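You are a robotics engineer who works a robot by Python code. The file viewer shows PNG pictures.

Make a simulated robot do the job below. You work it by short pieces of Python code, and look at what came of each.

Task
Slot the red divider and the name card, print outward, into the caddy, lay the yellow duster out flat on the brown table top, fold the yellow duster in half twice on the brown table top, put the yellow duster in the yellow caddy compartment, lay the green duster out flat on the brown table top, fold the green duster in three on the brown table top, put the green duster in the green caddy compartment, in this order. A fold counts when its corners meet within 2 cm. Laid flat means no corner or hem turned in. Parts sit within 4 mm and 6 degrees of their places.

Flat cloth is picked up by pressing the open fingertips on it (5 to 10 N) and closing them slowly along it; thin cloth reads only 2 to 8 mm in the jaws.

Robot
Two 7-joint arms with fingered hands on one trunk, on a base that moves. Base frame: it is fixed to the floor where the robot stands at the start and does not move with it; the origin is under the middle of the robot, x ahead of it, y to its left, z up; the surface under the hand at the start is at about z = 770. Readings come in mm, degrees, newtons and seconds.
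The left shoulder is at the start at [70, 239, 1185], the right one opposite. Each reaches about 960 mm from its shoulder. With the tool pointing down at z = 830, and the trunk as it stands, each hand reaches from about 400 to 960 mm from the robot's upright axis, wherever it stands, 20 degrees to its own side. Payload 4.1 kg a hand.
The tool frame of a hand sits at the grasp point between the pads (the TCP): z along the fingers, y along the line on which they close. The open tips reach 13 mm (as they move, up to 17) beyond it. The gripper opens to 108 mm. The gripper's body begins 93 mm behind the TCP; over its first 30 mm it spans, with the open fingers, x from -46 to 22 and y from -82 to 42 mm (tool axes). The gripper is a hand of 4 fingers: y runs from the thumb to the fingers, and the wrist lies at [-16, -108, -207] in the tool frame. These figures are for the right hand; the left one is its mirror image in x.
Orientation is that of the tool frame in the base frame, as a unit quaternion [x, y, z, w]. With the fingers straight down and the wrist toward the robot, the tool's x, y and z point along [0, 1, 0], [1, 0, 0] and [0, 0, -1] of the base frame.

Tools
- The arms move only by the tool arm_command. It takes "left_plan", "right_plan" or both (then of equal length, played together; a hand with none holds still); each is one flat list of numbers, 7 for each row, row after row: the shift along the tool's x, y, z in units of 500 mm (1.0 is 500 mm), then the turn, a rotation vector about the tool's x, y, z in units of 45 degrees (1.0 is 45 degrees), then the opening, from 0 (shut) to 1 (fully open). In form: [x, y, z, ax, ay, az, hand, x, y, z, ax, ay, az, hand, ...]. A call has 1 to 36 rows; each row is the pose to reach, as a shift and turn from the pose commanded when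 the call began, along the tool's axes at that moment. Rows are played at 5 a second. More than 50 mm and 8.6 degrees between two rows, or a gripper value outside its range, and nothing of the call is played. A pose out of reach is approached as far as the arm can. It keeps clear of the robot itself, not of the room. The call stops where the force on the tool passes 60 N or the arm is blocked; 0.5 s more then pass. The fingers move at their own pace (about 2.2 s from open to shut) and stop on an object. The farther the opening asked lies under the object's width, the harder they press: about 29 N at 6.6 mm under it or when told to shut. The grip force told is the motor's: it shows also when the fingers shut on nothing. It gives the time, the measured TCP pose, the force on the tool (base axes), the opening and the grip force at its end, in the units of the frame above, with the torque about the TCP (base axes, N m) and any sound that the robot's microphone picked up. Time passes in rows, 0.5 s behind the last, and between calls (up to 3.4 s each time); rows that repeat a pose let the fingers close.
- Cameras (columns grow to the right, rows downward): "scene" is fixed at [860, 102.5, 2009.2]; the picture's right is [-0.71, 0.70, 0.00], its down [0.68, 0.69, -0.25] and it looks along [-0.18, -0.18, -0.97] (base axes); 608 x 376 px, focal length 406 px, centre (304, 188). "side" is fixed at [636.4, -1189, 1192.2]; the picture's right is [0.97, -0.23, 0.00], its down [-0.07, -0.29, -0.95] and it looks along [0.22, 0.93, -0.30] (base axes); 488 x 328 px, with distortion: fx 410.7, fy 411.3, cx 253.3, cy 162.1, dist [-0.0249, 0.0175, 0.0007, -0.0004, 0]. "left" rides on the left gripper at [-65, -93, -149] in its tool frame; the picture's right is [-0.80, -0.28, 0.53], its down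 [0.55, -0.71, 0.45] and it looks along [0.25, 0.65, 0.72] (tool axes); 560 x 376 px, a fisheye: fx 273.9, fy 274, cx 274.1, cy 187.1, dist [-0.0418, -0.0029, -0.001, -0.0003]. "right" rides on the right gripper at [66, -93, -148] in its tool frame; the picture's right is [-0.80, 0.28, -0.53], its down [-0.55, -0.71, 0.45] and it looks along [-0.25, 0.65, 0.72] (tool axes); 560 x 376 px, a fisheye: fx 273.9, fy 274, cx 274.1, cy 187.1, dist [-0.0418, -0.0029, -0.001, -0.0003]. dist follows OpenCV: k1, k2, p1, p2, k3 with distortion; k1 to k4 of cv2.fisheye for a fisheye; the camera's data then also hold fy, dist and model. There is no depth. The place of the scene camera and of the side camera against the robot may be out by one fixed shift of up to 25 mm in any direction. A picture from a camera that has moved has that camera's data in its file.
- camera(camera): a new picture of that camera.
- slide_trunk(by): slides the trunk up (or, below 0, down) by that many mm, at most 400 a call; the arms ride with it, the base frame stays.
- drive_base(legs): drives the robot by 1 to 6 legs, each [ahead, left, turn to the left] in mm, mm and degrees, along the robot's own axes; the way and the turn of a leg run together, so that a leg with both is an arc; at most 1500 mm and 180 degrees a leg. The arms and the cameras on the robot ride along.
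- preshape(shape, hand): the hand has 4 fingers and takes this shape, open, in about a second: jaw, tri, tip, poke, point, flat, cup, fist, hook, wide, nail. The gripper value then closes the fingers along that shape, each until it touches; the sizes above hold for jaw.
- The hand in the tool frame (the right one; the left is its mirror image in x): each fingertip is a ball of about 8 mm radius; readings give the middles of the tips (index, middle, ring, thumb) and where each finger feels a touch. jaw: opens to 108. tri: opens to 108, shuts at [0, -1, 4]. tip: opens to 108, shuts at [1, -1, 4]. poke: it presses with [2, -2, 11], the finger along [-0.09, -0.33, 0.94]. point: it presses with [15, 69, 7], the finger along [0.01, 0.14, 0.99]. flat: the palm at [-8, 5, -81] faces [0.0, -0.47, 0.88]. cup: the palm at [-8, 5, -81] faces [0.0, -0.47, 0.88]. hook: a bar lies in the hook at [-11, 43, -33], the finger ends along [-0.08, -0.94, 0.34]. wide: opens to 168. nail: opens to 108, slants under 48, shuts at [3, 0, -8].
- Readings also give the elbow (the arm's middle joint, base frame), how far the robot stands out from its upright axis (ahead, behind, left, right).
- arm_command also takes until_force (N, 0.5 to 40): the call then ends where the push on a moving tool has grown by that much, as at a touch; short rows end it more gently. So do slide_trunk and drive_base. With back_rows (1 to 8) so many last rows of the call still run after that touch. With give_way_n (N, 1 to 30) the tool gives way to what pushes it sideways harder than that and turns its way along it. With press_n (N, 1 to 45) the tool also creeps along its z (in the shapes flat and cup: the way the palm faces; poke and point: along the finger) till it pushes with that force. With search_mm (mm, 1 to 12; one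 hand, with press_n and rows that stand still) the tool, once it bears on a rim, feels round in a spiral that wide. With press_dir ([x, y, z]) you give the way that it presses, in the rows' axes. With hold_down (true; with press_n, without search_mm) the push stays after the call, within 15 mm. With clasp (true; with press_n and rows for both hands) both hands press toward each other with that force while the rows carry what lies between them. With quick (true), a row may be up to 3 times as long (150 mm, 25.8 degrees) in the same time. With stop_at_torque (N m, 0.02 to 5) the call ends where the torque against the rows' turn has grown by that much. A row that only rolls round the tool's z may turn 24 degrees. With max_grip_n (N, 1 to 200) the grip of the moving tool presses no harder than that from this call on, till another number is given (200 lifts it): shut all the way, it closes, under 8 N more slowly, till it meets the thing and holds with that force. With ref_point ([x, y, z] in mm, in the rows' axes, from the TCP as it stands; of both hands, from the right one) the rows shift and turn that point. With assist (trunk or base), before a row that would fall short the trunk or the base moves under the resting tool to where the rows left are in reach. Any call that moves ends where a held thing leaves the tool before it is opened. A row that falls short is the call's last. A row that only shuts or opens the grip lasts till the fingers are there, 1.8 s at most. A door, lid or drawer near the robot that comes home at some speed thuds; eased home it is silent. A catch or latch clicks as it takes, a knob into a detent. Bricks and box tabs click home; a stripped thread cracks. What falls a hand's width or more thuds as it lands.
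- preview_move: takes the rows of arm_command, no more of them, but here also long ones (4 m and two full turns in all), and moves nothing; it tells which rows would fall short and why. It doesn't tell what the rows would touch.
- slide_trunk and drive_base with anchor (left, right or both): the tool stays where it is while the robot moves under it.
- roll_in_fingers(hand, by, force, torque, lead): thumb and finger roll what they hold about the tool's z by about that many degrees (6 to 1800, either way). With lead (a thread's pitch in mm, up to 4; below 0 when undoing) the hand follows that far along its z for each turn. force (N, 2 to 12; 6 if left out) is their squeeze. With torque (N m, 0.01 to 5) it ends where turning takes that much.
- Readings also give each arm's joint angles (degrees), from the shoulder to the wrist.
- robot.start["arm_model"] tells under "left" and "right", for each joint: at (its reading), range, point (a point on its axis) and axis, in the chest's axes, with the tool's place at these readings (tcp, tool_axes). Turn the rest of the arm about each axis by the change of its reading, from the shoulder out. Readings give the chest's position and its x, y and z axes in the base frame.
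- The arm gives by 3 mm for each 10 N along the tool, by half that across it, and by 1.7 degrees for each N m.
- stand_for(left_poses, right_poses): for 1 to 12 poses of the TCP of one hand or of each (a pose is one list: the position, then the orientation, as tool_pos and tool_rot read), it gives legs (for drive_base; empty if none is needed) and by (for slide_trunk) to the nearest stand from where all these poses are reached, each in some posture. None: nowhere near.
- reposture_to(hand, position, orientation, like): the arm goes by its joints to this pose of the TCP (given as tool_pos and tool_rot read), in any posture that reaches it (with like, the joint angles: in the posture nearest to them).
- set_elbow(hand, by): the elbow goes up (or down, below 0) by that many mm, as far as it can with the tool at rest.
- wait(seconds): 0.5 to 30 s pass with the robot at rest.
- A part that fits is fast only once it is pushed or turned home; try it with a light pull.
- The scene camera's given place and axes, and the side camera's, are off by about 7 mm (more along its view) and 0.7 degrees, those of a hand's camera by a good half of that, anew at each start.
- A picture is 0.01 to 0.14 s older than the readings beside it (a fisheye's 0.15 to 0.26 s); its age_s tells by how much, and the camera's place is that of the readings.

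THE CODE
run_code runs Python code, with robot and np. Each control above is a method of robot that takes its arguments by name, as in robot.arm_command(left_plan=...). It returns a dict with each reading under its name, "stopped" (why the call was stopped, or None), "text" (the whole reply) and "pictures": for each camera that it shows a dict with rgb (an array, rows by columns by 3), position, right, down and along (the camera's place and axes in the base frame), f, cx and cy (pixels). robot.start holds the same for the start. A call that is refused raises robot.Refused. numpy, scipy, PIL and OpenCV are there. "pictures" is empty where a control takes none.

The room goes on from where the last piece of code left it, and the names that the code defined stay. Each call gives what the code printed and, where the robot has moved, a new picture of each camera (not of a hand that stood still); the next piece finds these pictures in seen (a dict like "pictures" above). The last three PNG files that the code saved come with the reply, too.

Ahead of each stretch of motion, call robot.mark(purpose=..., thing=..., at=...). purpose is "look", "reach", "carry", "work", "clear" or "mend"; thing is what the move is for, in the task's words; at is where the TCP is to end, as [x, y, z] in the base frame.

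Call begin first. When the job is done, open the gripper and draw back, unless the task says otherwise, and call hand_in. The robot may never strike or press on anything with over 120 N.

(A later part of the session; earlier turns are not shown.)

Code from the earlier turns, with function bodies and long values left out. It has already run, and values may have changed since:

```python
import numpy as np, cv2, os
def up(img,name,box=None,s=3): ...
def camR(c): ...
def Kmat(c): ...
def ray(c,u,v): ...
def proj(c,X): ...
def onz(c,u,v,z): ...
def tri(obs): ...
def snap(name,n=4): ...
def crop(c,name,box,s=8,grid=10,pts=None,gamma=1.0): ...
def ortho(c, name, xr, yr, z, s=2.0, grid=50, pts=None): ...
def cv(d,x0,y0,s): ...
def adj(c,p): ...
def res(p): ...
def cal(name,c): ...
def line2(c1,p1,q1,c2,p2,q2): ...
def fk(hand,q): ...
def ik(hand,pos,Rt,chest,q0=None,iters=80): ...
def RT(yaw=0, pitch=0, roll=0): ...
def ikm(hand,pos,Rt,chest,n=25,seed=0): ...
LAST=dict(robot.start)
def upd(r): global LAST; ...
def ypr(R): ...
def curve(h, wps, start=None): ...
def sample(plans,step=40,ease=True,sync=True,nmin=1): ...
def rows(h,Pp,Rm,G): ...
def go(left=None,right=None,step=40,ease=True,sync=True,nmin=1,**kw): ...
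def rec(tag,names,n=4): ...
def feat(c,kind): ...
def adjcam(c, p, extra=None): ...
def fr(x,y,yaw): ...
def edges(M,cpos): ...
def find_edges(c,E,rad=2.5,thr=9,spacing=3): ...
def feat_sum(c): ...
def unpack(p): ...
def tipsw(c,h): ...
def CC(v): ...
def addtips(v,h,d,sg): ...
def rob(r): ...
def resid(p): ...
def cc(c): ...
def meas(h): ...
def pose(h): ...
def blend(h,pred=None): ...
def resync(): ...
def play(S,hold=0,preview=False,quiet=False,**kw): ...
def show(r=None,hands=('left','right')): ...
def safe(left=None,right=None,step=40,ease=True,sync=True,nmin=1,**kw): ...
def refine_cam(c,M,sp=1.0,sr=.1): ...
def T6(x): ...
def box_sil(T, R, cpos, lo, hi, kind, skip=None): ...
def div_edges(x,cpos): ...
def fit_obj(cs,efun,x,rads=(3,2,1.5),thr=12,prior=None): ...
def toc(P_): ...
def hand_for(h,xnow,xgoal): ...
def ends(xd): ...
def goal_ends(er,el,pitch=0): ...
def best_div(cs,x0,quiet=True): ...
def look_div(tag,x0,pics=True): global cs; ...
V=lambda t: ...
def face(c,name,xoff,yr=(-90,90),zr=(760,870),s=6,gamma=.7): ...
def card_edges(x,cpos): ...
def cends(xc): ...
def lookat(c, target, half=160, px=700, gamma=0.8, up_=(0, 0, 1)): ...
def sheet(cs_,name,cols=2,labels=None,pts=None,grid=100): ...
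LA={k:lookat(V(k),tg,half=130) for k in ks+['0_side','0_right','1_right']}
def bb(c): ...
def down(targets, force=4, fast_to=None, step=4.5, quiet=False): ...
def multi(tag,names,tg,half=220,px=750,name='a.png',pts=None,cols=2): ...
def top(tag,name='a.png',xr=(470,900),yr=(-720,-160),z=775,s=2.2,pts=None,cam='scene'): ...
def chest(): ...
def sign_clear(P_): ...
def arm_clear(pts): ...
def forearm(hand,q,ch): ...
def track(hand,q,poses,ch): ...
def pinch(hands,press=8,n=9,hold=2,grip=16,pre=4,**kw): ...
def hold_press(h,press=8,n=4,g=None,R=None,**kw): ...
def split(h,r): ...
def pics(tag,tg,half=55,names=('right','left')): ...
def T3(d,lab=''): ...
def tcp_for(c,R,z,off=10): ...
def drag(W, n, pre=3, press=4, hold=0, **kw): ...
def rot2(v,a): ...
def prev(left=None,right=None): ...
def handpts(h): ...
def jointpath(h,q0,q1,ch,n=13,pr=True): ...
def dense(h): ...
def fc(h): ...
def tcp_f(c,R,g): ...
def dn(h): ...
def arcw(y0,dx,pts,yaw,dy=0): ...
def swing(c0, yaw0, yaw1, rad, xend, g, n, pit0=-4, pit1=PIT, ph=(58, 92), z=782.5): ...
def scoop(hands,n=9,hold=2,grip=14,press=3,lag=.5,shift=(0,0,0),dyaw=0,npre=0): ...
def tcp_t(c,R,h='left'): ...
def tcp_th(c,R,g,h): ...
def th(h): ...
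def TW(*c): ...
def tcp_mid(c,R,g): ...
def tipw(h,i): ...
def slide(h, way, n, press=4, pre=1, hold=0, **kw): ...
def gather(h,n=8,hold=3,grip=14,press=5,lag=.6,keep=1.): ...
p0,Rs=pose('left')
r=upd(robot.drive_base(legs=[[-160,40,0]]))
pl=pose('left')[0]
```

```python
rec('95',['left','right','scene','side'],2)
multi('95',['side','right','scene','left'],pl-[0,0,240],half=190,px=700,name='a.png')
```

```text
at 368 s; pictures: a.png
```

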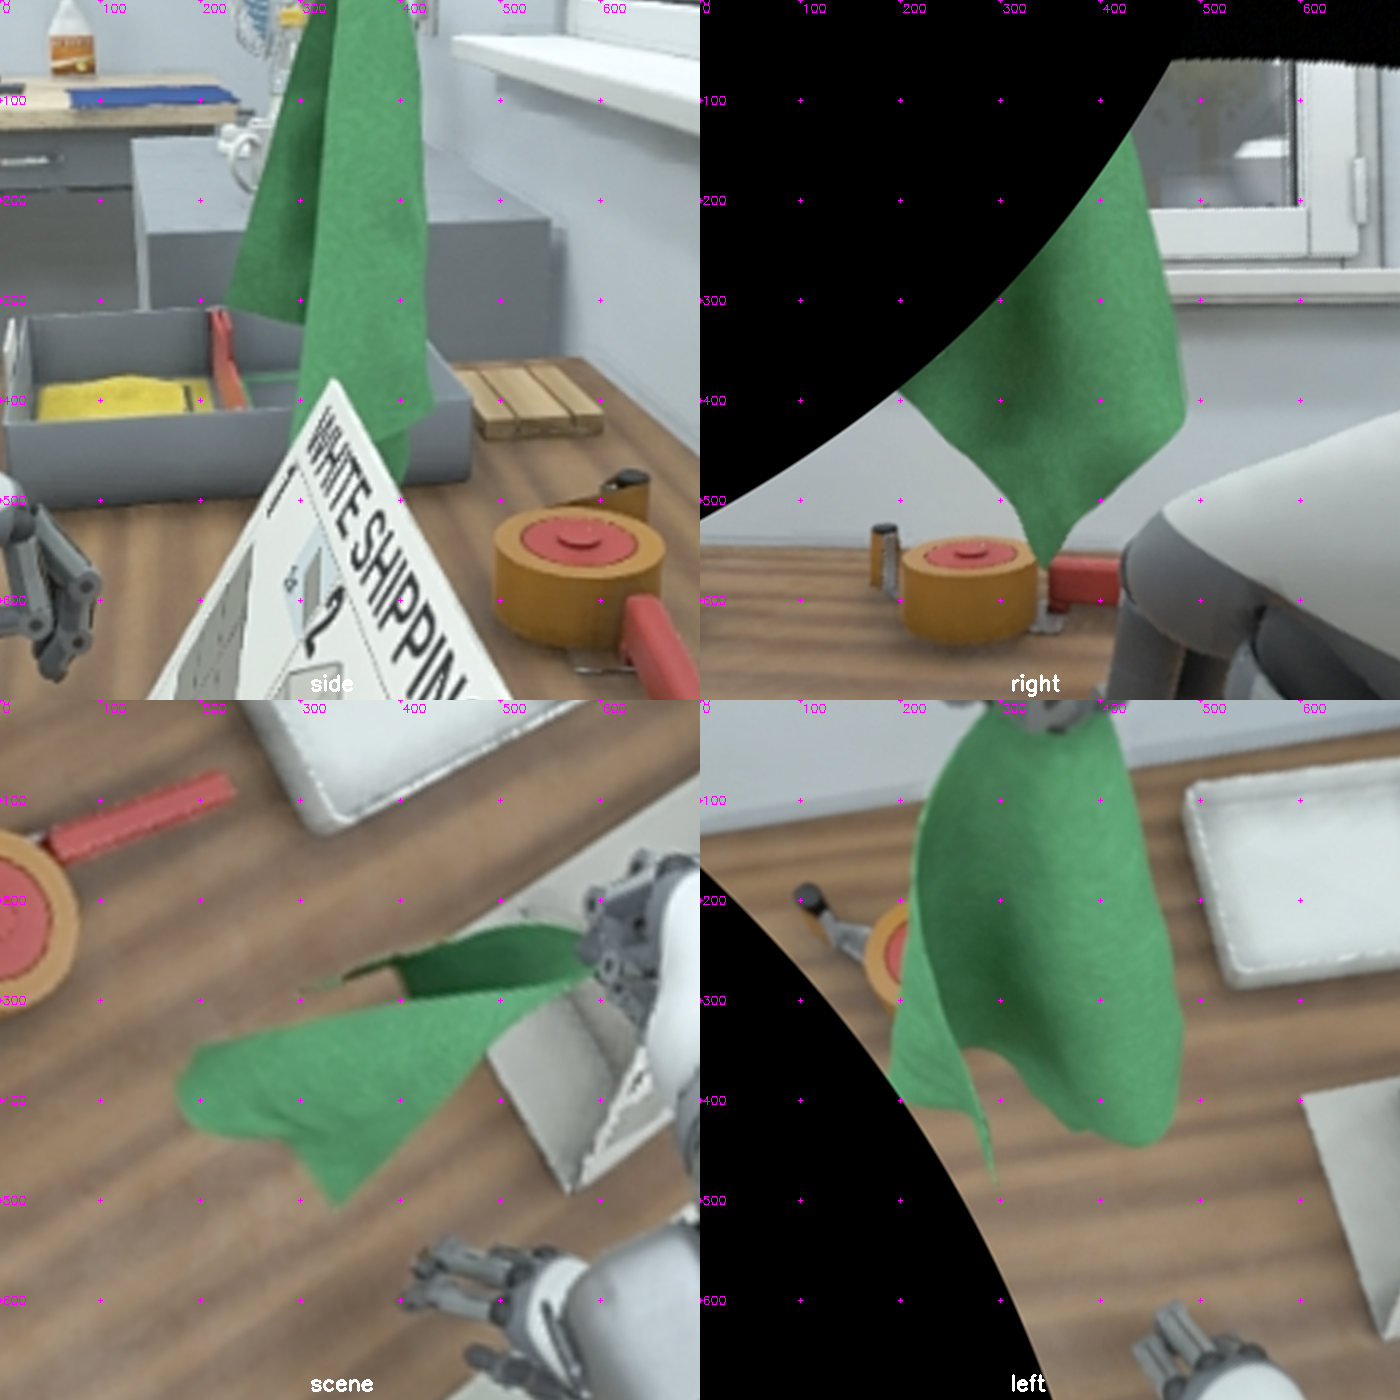

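```python
T3({'95_side':(226,303),'95_scene':(335,505),'95_left':(297,487)},'C1')
for uv in((395,262),(302,290),(345,275)): T3({'95_side':(431,405),'95_scene':uv},'C2? '+str(uv))
for uv in((302,290),(180,400)): T3({'95_right':(346,570),'95_scene':uv},'C3? '+str(uv))
T3({'95_right':(484,422),'95_left':(445,445)},'near lobe')
T3({'95_right':(484,422),'95_side':(290,450)},'near lobe')
T3({'95_scene':(180,395),'95_left':(192,390)},'left lobe')
multi('95',['scene','side'],(765,-500,960),half=110,px=750,name='a.png')
multi('93',['scene','side'],(925,-540,960),half=130,px=750,name='b.png')
```

```text
C1 [ 677.6 -432.3  993. ] [[-4, 11], [18, -7], [-22, -5]]
C2? (395, 262) [ 773.8 -541.5  971. ] [[-5, 0], [-1, -4]]
C2? (302, 290) [ 785.4 -490.4  952.9] [[-4, 0], [-1, -4]]
C2? (345, 275) [ 780.5 -514.3  961.3] [[-3, 0], [-1, -3]]
C3? (302, 290) [ 772.1 -502.3  872.8] [[45, -28], [-38, 34]]
C3? (180, 400) [ 760.9 -460.5  851.2] [[-29, 15], [23, -20]]
near lobe [ 690.9 -535.5  947.7] [[-20, 2], [16, -1]]
near lobe [ 704.  -545.4  949.9] [[-2, -4], [0, 4]]
left lobe [ 759.2 -391.8  941.2] [[-2, 20], [8, -16]]
at 368 s; pictures: a.png, b.png
```

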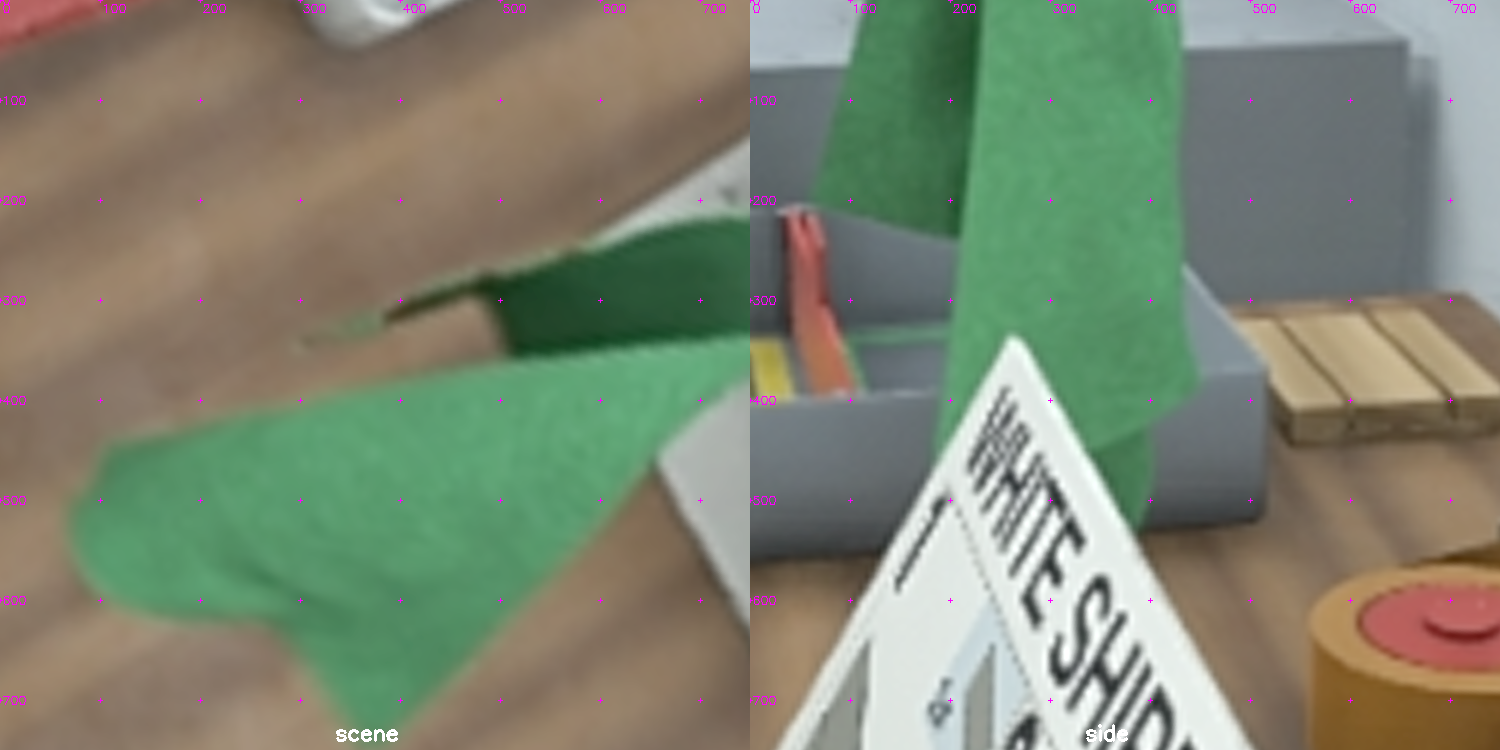

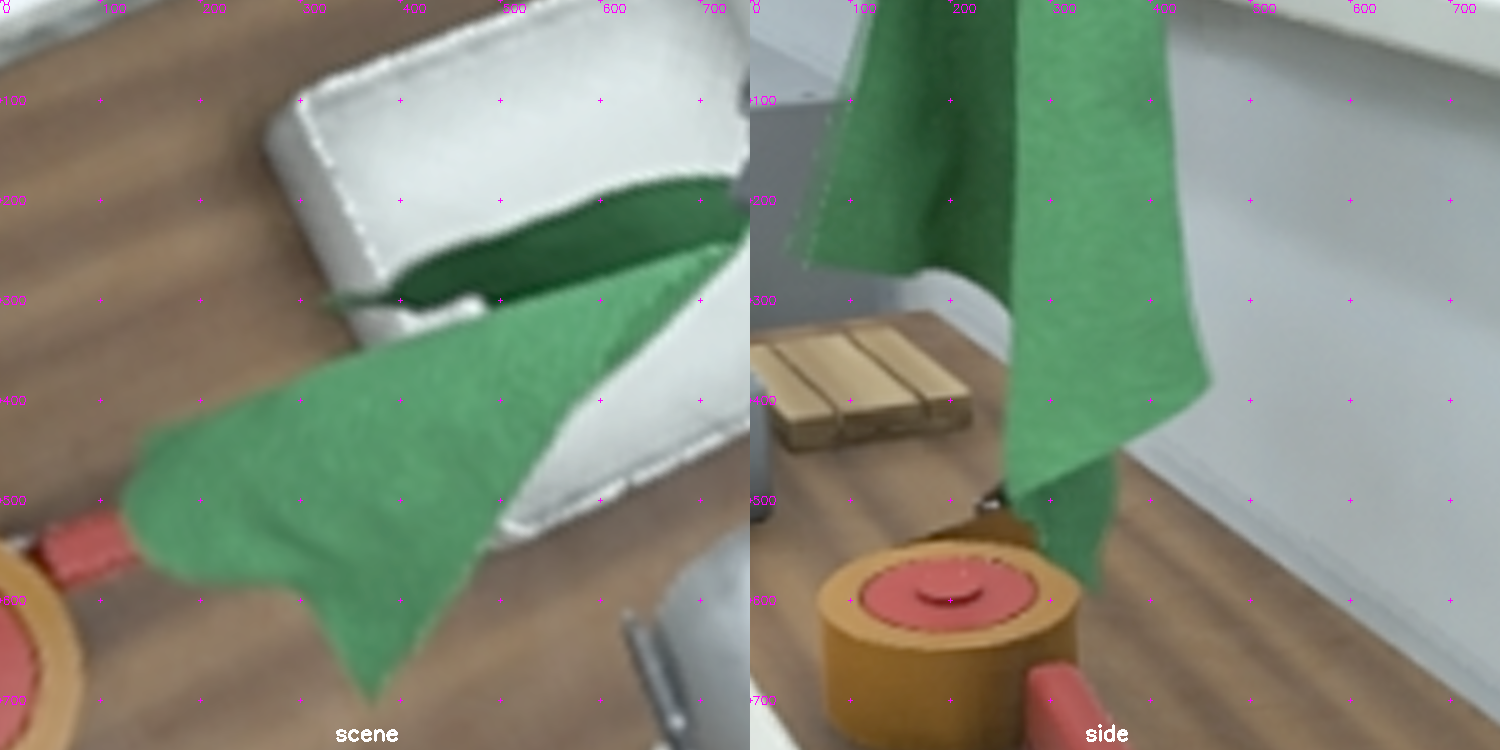

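```python
for ro in(-35,35): print(ro,(RT(0,0,ro)@np.array([0,0,-100.])).round())
ro=35 if (RT(0,0,35)@np.array([0,0,-100.]))[1]<0 else -35
Rr_=RT(0,5,ro)
wl=[((768,-450,1180),RT(20,12),0)]
wr=[((620,-555,890),RT(8,8,ro*.5),.5),((682,-548,955),Rr_,.5)]
prev(wl*2,wr); track('right',np.array(LAST['right_joint angles']),[(a[0],a[1]) for a in wr]+[((690,-470,945),Rr_)],chest())
robot.mark(purpose='reach',thing='green duster',at=[693,-470,950])
safe(left=wl,right=wr,step=20,nmin=14)
upd(robot.wait(seconds=2))
rec('96',['left','right','scene','side'],1)
multi('96',['side','right','scene','left'],(700,-470,960),half=130,px=700,name='a.png')
```

```text
-35 [ 0. 57. 82.]
35 [  0. -57.  82.]
every row is in reach
left fingertips at the last pose, as now bent (base frame): [[779.0, -455.0, 1179.0], [769.0, -438.0, 1180.0], [740.0, -430.0, 1249.0], [767.0, -453.0, 1181.0]]
right fingertips at the last pose, as now bent (base frame): [[711.0, -538.0, 961.0], [712.0, -553.0, 950.0], [670.0, -604.0, 988.0], [652.0, -549.0, 949.0]]
   (620, -555, 890) [28, 54, -63, 130, 7, -58, 84] err 0 elb [ 340. -950. 1059.] sign 156
   (682, -548, 955) [32, 56, -54, 125, 22, -48, 91] err 0 elb [ 359. -953. 1079.] sign 117
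   (690, -470, 945) [35, 44, -58, 121, 17, -56, 93] err 0 elb [ 398. -891. 1041.] sign 119
preview: 18 rows; every row is in reach
t 375.9 stopped None
  left [ 767.8 -449.  1181.6] est [ 767.9 -449.7 1180.5] ypr [20.1 12.   0. ] F [0.1, 0.4, -0.7] M [-0.04, 0.02, 0.01] w 2.3 g 13.2 q [144, 18, -138, 108, 84, -45, 132] elb [417, -302, 1577]
  right [ 681.6 -549.7  954.5] est [ 681.9 -548.5  954.8] ypr [ 0.1  5.1 34.8] F [0.4, 0.3, -0.4] M [0.0, 0.0, -0.01] w 52.6 g 0.1 q [31, 56, -53, 126, 22, -49, 91] elb [353, -954, 1079]
  > left joints allow a turn about the tool's z of: [200.0, -20.0]
  > right joints allow a turn about the tool's z of: [100.0, -360.0]
at 378 s; pictures: scene, right, left, side, a.png
```

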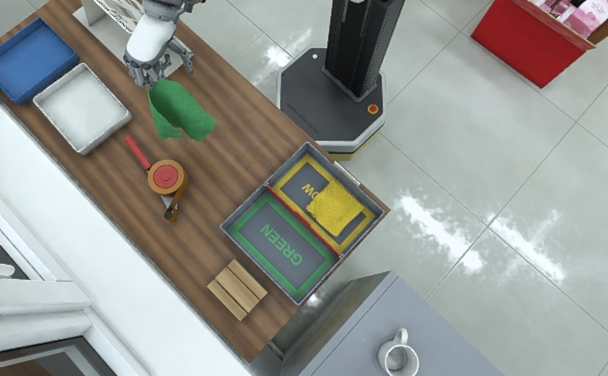

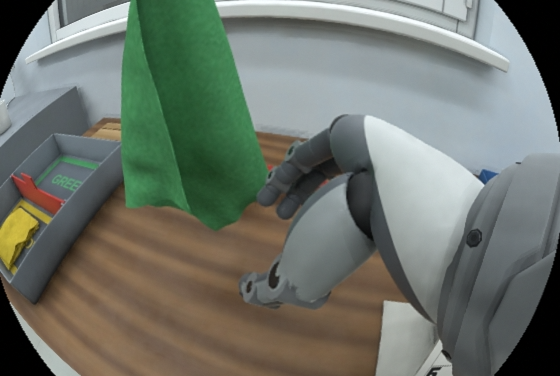

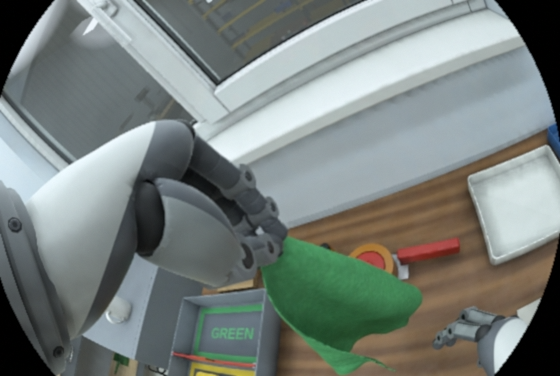

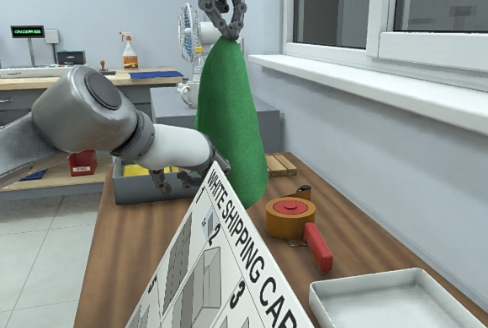

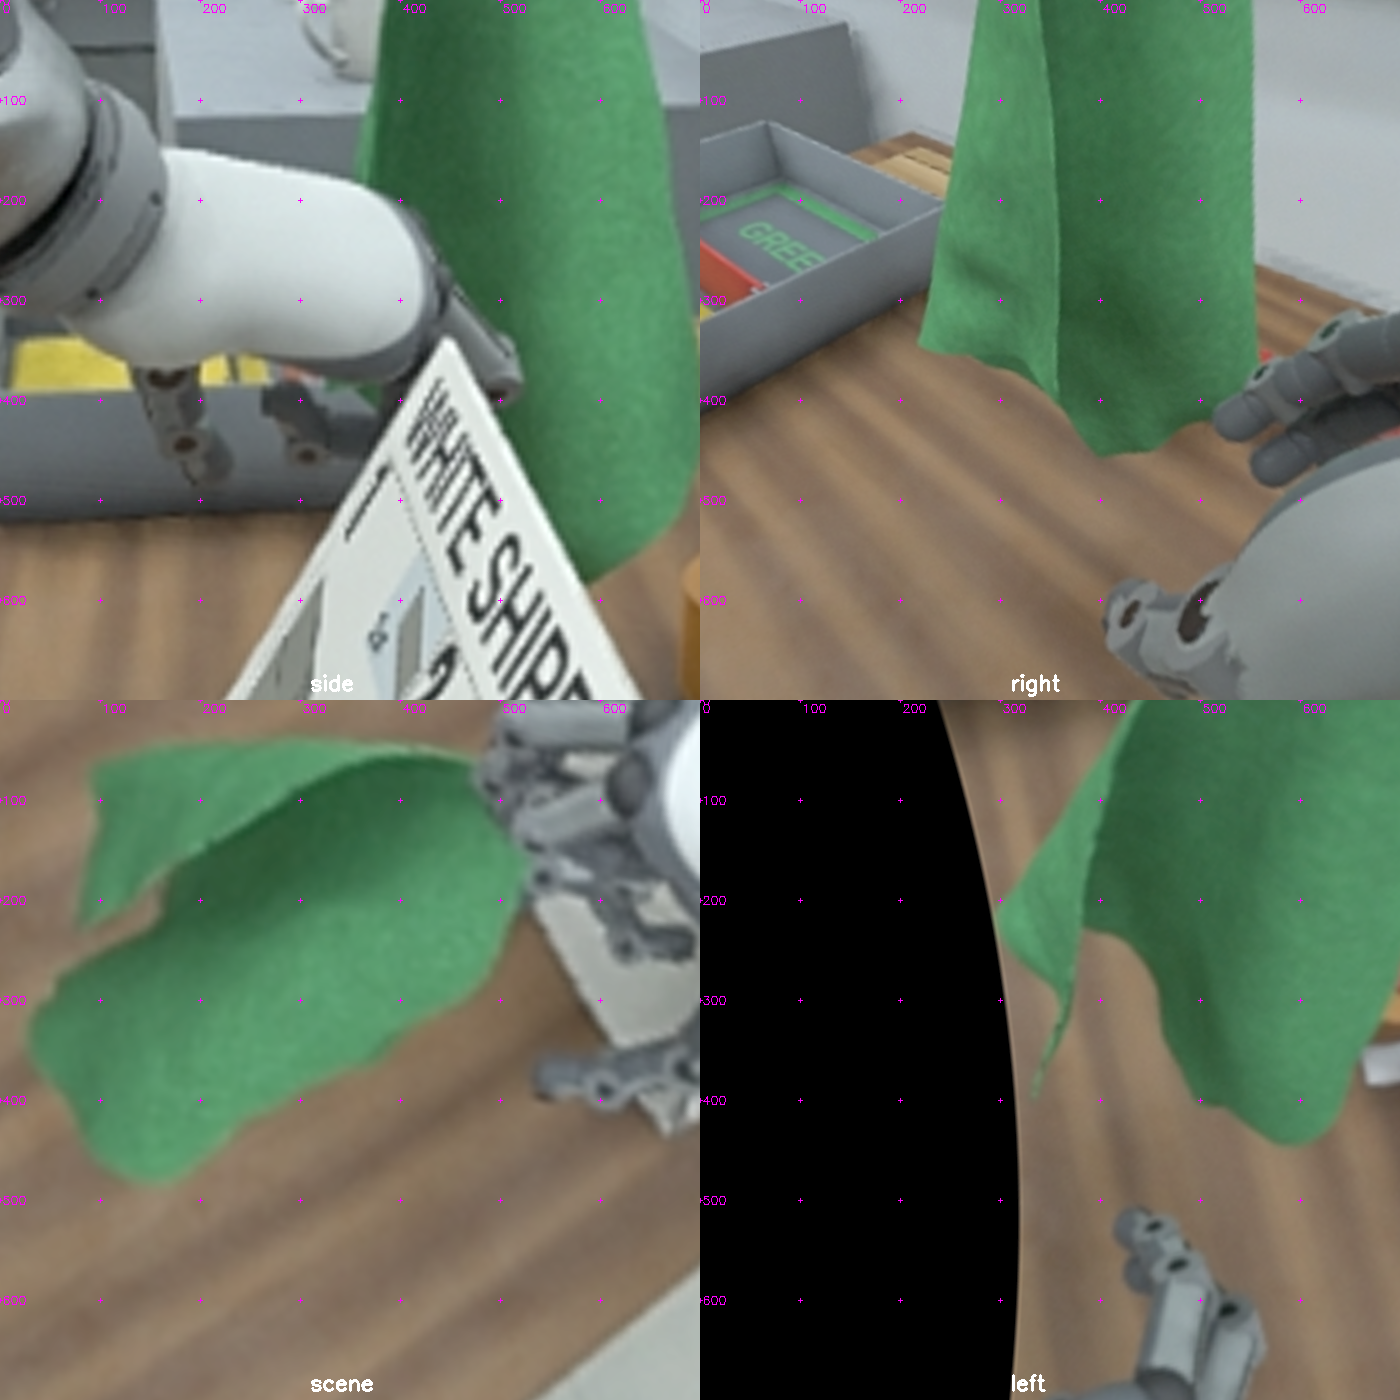

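```python
C1=T3({'96_right':(356,398),'96_left':(333,396)},'C1')
T3({'96_right':(315,362),'96_left':(357,300)},'lower hem')
T3({'96_right':(218,342),'96_left':(298,212)},'left lobe')
rec('97',['left','right','scene'],2)
multi('97',['right','left','scene'],C1,half=70,px=600,name='a.png',cols=3,pts=[C1])
```

```text
C1 [ 690.1 -483.1  950.7] [[2, 0], [-2, -2]]
lower hem [ 708.5 -442.3  931.7] [[1, 0], [-1, -1]]
left lobe [ 692.  -396.9  927.5] [[3, 0], [-3, -2]]
at 378 s; pictures: a.png
```

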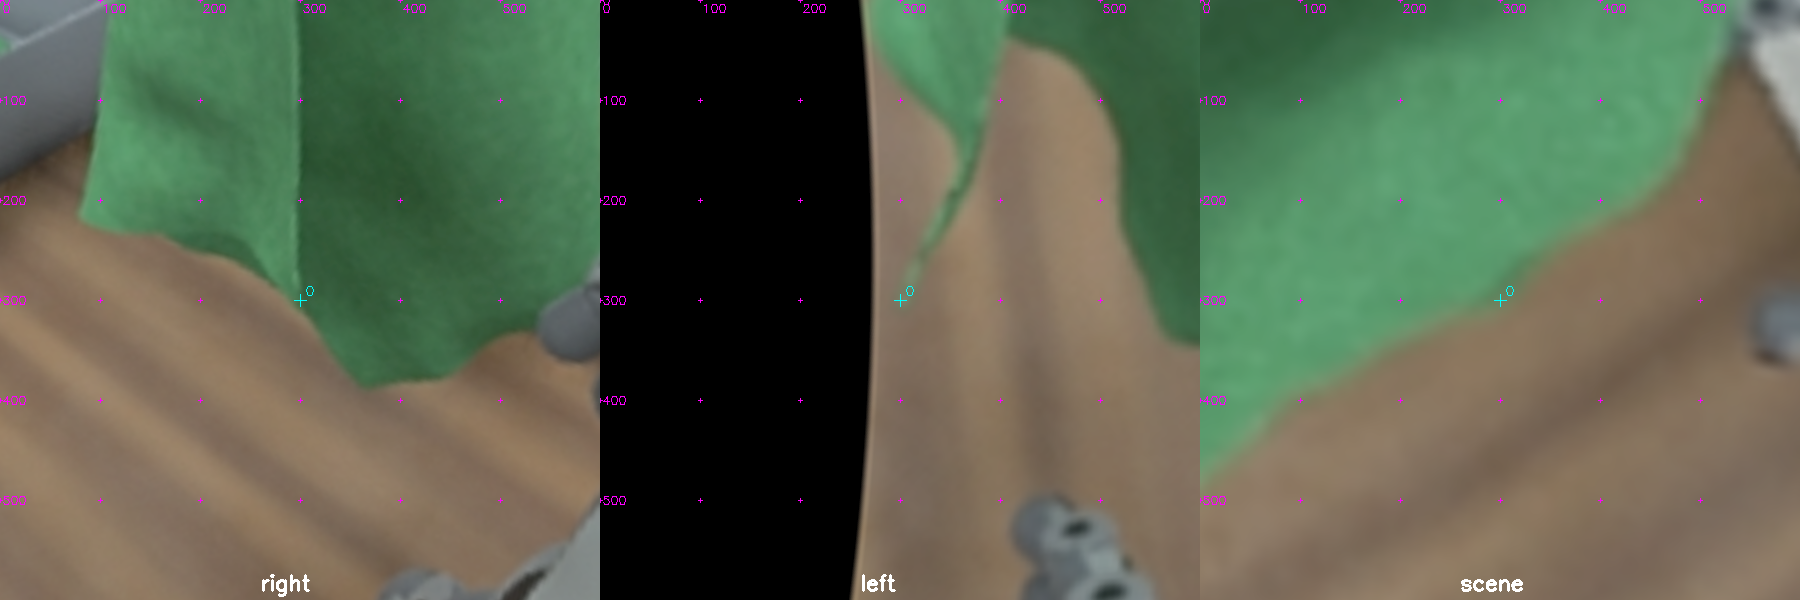

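```python
Rr_=RT(-15,3,35); Tc1=np.array([699.4,-463.4,961])-Rr_@np.array([0,0,4.]); print(Tc1)
robot.mark(purpose='reach',thing='green duster',at=Tc1.tolist())
safe(right=[(Tc1-45*np.array([.3,.95,0]),Rr_,.5),(Tc1,Rr_,.42)],step=15)
rec('98',['left','right'],1)
p0,Rs=pose('right'); G=np.r_[np.linspace(.42,0,7)[1:],0,0]
r=play({'right':(np.array([Tc1]*len(G)),np.array([Rr_]*len(G)),G)},max_grip_n=13); print(LAST['right_fingertips'])
rec('99',['left','right'],1)
LA['a']=lookat(V('98_right'),Tc1,half=55,px=600);LA['b']=lookat(V('98_left'),Tc1,half=55,px=600);LA['c']=lookat(V('99_right'),Tc1,half=55,px=600);LA['d']=lookat(V('99_left'),Tc1,half=55,px=600)
sheet([LA[k] for k in 'abcd'],'a.png',cols=2)
```

```text
[ 698.64054875 -465.57174574  964.2721177 ]
preview: 10 rows; every row is in reach
t 380.5 stopped None
  right [ 698.4 -466.1  964.2] est [ 698.6 -465.7  964.3] ypr [-14.9   2.7  34.9] F [-0.3, -0.1, -1.2] M [0.0, -0.02, 0.0] w 46.0 g 0.1 q [37, 38, -56, 124, 10, -74, 105] elb [410, -857, 1023]
  > right joints allow a turn about the tool's z of: [80.0, -220.0]
t 385.8 stopped None
  right [ 698.1 -466.   964.3] est [ 698.5 -465.7  964.3] ypr [-14.8   3.   34.8] F [-0.01, 0.06, -0.07] M [-0.01, -0.02, 0.02] w 0.0 g 12.9 q [37, 38, -56, 124, 10, -74, 105] elb [410, -857, 1023]
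  > right joints allow a turn about the tool's z of: [80.0, -220.0]
[[10.2, 3.1, 5.7], [-10.1, 4.3, 5.1], [-27.3, -7.3, -62.3], [0.6, -9.2, 3.4]]
at 386 s; pictures: scene, right, side, a.png
```

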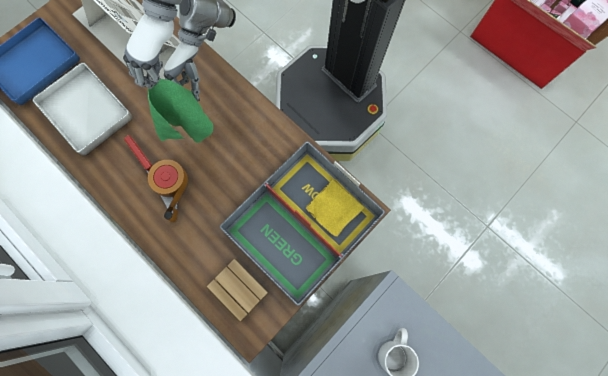

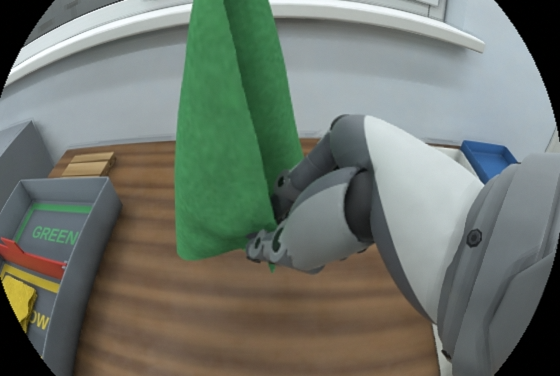

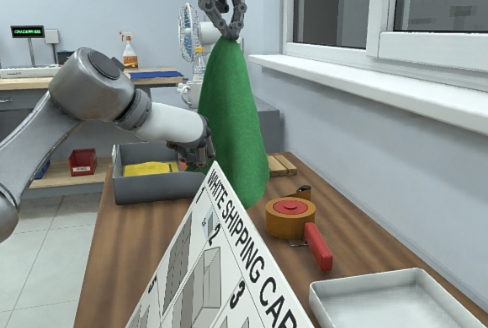

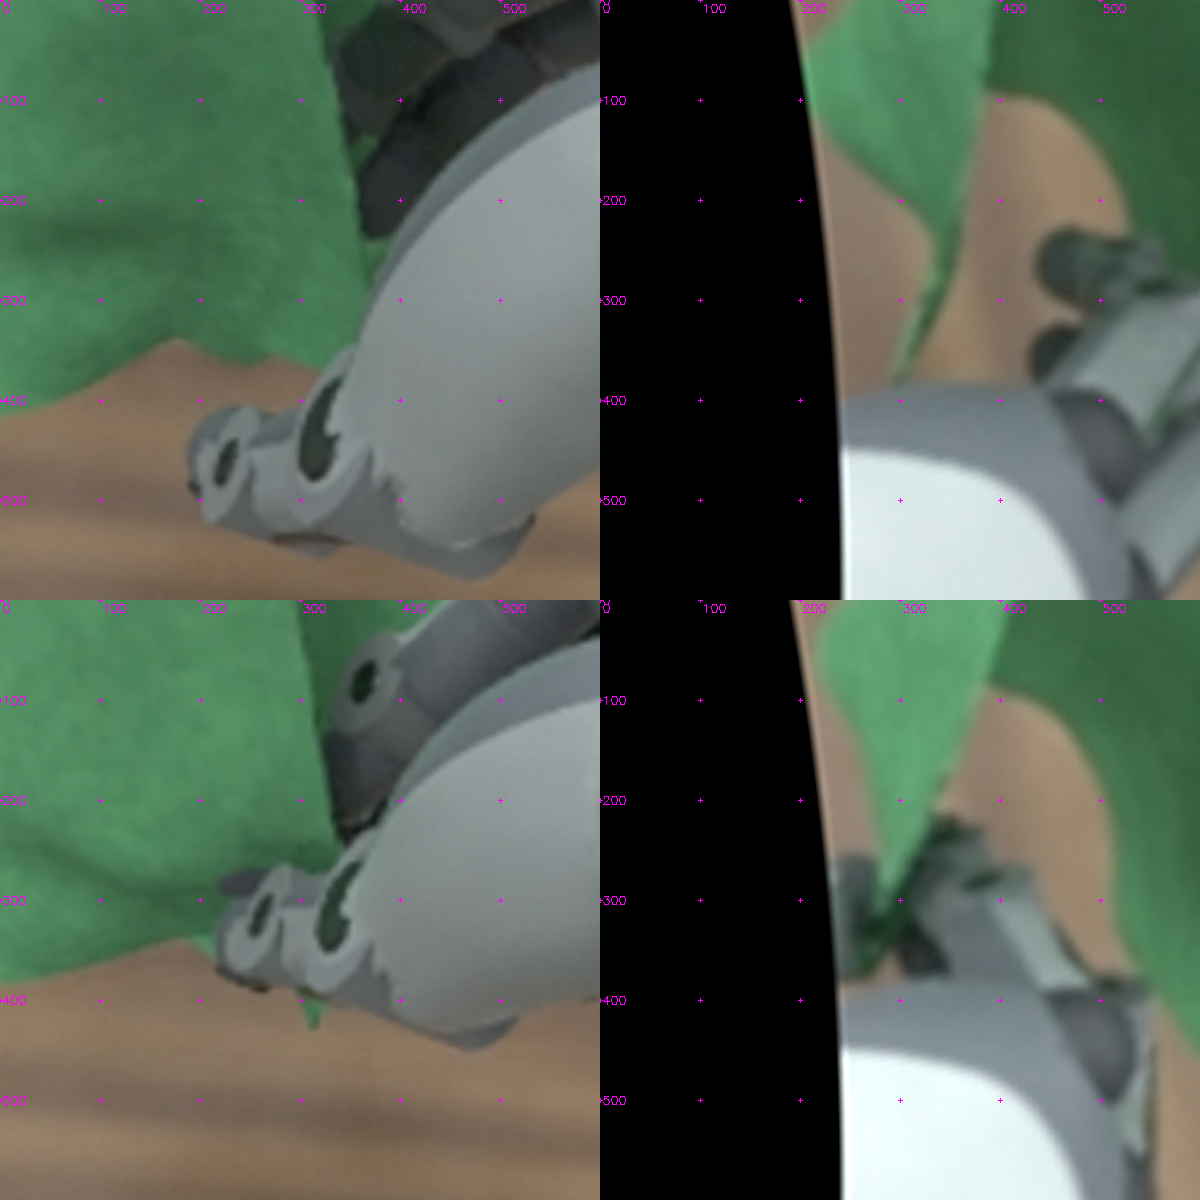

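```python
pl,Rl=pose('left'); pr,Rr0=pose('right'); d0=pl-pr; m0=(pl+pr)/2; m1=np.array([785,-381,1065.]); d1=np.array([0,220,0.])
wl=[];wr=[]
for s in(.25,.5,.75,1):
    d=d0/np.linalg.norm(d0)*(1-s)+d1/220*s; d=d/np.linalg.norm(d)*(218 if s<1 else 220); m=m0+(m1-m0)*s
    wl.append((m+d/2,RT(20-12*s,12-8*s),0)); wr.append((m-d/2,RT(-15+20*s,3,35*(1-s)),0))
robot.mark(purpose='work',thing='green duster',at=wl[-1][0].tolist())
safe(left=wl,right=wr,step=16)
rec('100',['left','right','scene','side'],1)
multi('100',['side','right','scene','left'],(785,-381,950),half=190,px=700,name='a.png')
```

```text
preview: 16 rows; every row is in reach
t 390.7 stopped None
  left [ 784.1 -271.7 1063.3] est [ 784.7 -271.2 1064.5] ypr [ 8.   4.1 -0.4] F [0.3, -1.4, 0.5] M [-0.02, 0.02, 0.02] w 2.3 g 14.2 q [110, 54, -124, 117, 48, -53, 114] elb [492, -26, 1442]
  right [ 785.9 -489.5 1065.8] est [ 785.3 -490.6 1065.2] ypr [ 4.8  3.2 -0.1] F [-1.2, 0.6, -0.3] M [-0.03, -0.03, 0.02] w 0.0 g 12.8 q [68, 40, -62, 110, 40, -86, 74] elb [525, -819, 1193]
  > left joints allow a turn about the tool's z of: [60.0, -130.0]
  > right joints allow a turn about the tool's z of: [60.0, -220.0]
at 391 s; pictures: scene, right, left, side, a.png
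```

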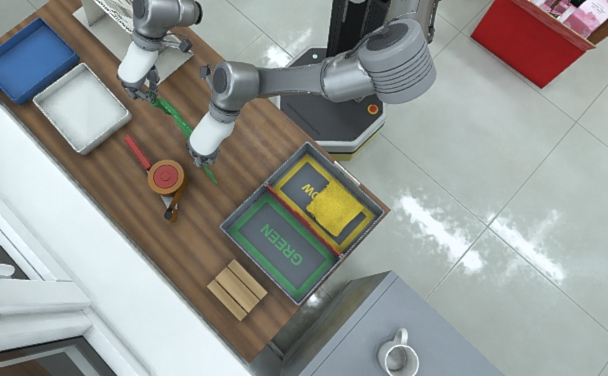

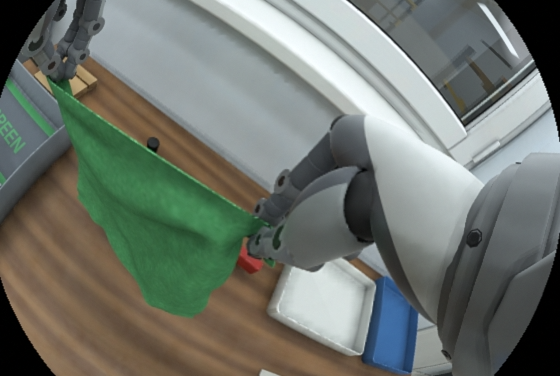

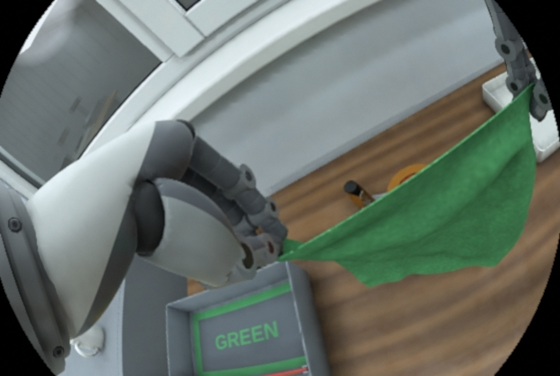

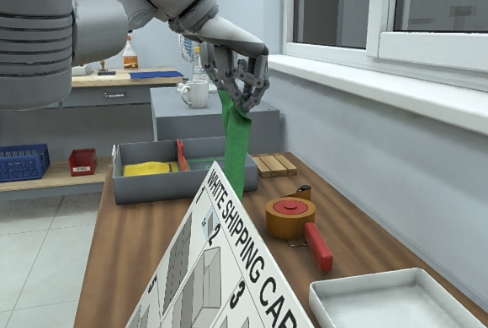

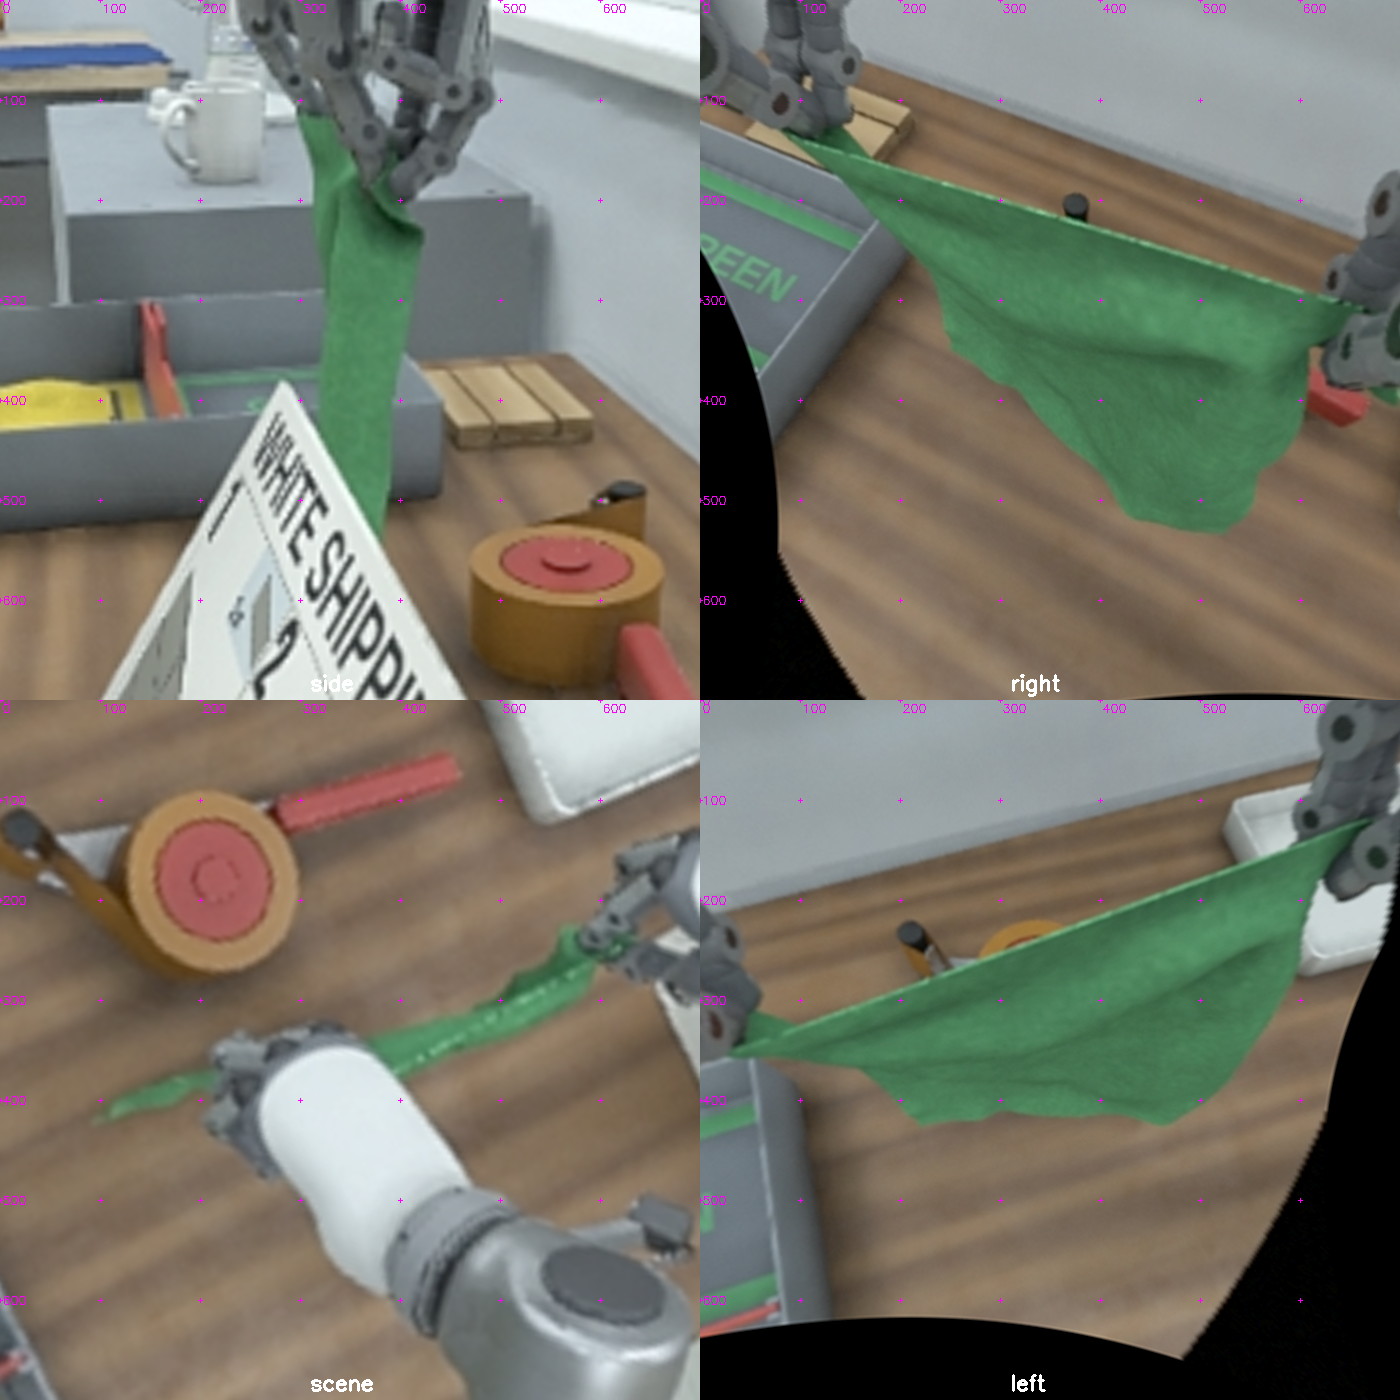

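```python
rec('101',['scene','side','left','right'])
multi('101',['scene','side','left','right'],(785,-381,950),half=260,px=700,name='a.png')
top('101','b.png',xr=(450,980),yr=(-760,180),s=1.4)
show()
```

```text
t 390.7 stopped None
  left [ 784.1 -271.7 1063.3] est [ 784.7 -271.2 1064.5] ypr [ 8.   4.1 -0.4] F [0.0, -0.1, -0.15] M [-0.02, 0.02, 0.02] w 2.3 g 14.2 q [110, 54, -124, 117, 48, -53, 114] elb [492, -26, 1442]
    touch [None, None, None, [-2.1, -29.8, 13.0]]
  right [ 785.9 -489.5 1065.8] est [ 785.3 -490.6 1065.2] ypr [ 4.8  3.2 -0.1] F [-0.01, 0.06, -0.07] M [-0.03, -0.03, 0.02] w 0.0 g 12.8 q [68, 40, -62, 110, 40, -86, 74] elb [525, -819, 1193]
  > left joints allow a turn about the tool's z of: [60.0, -130.0]
  > right joints allow a turn about the tool's z of: [60.0, -220.0]
at 391 s; pictures: a.png, b.png
```

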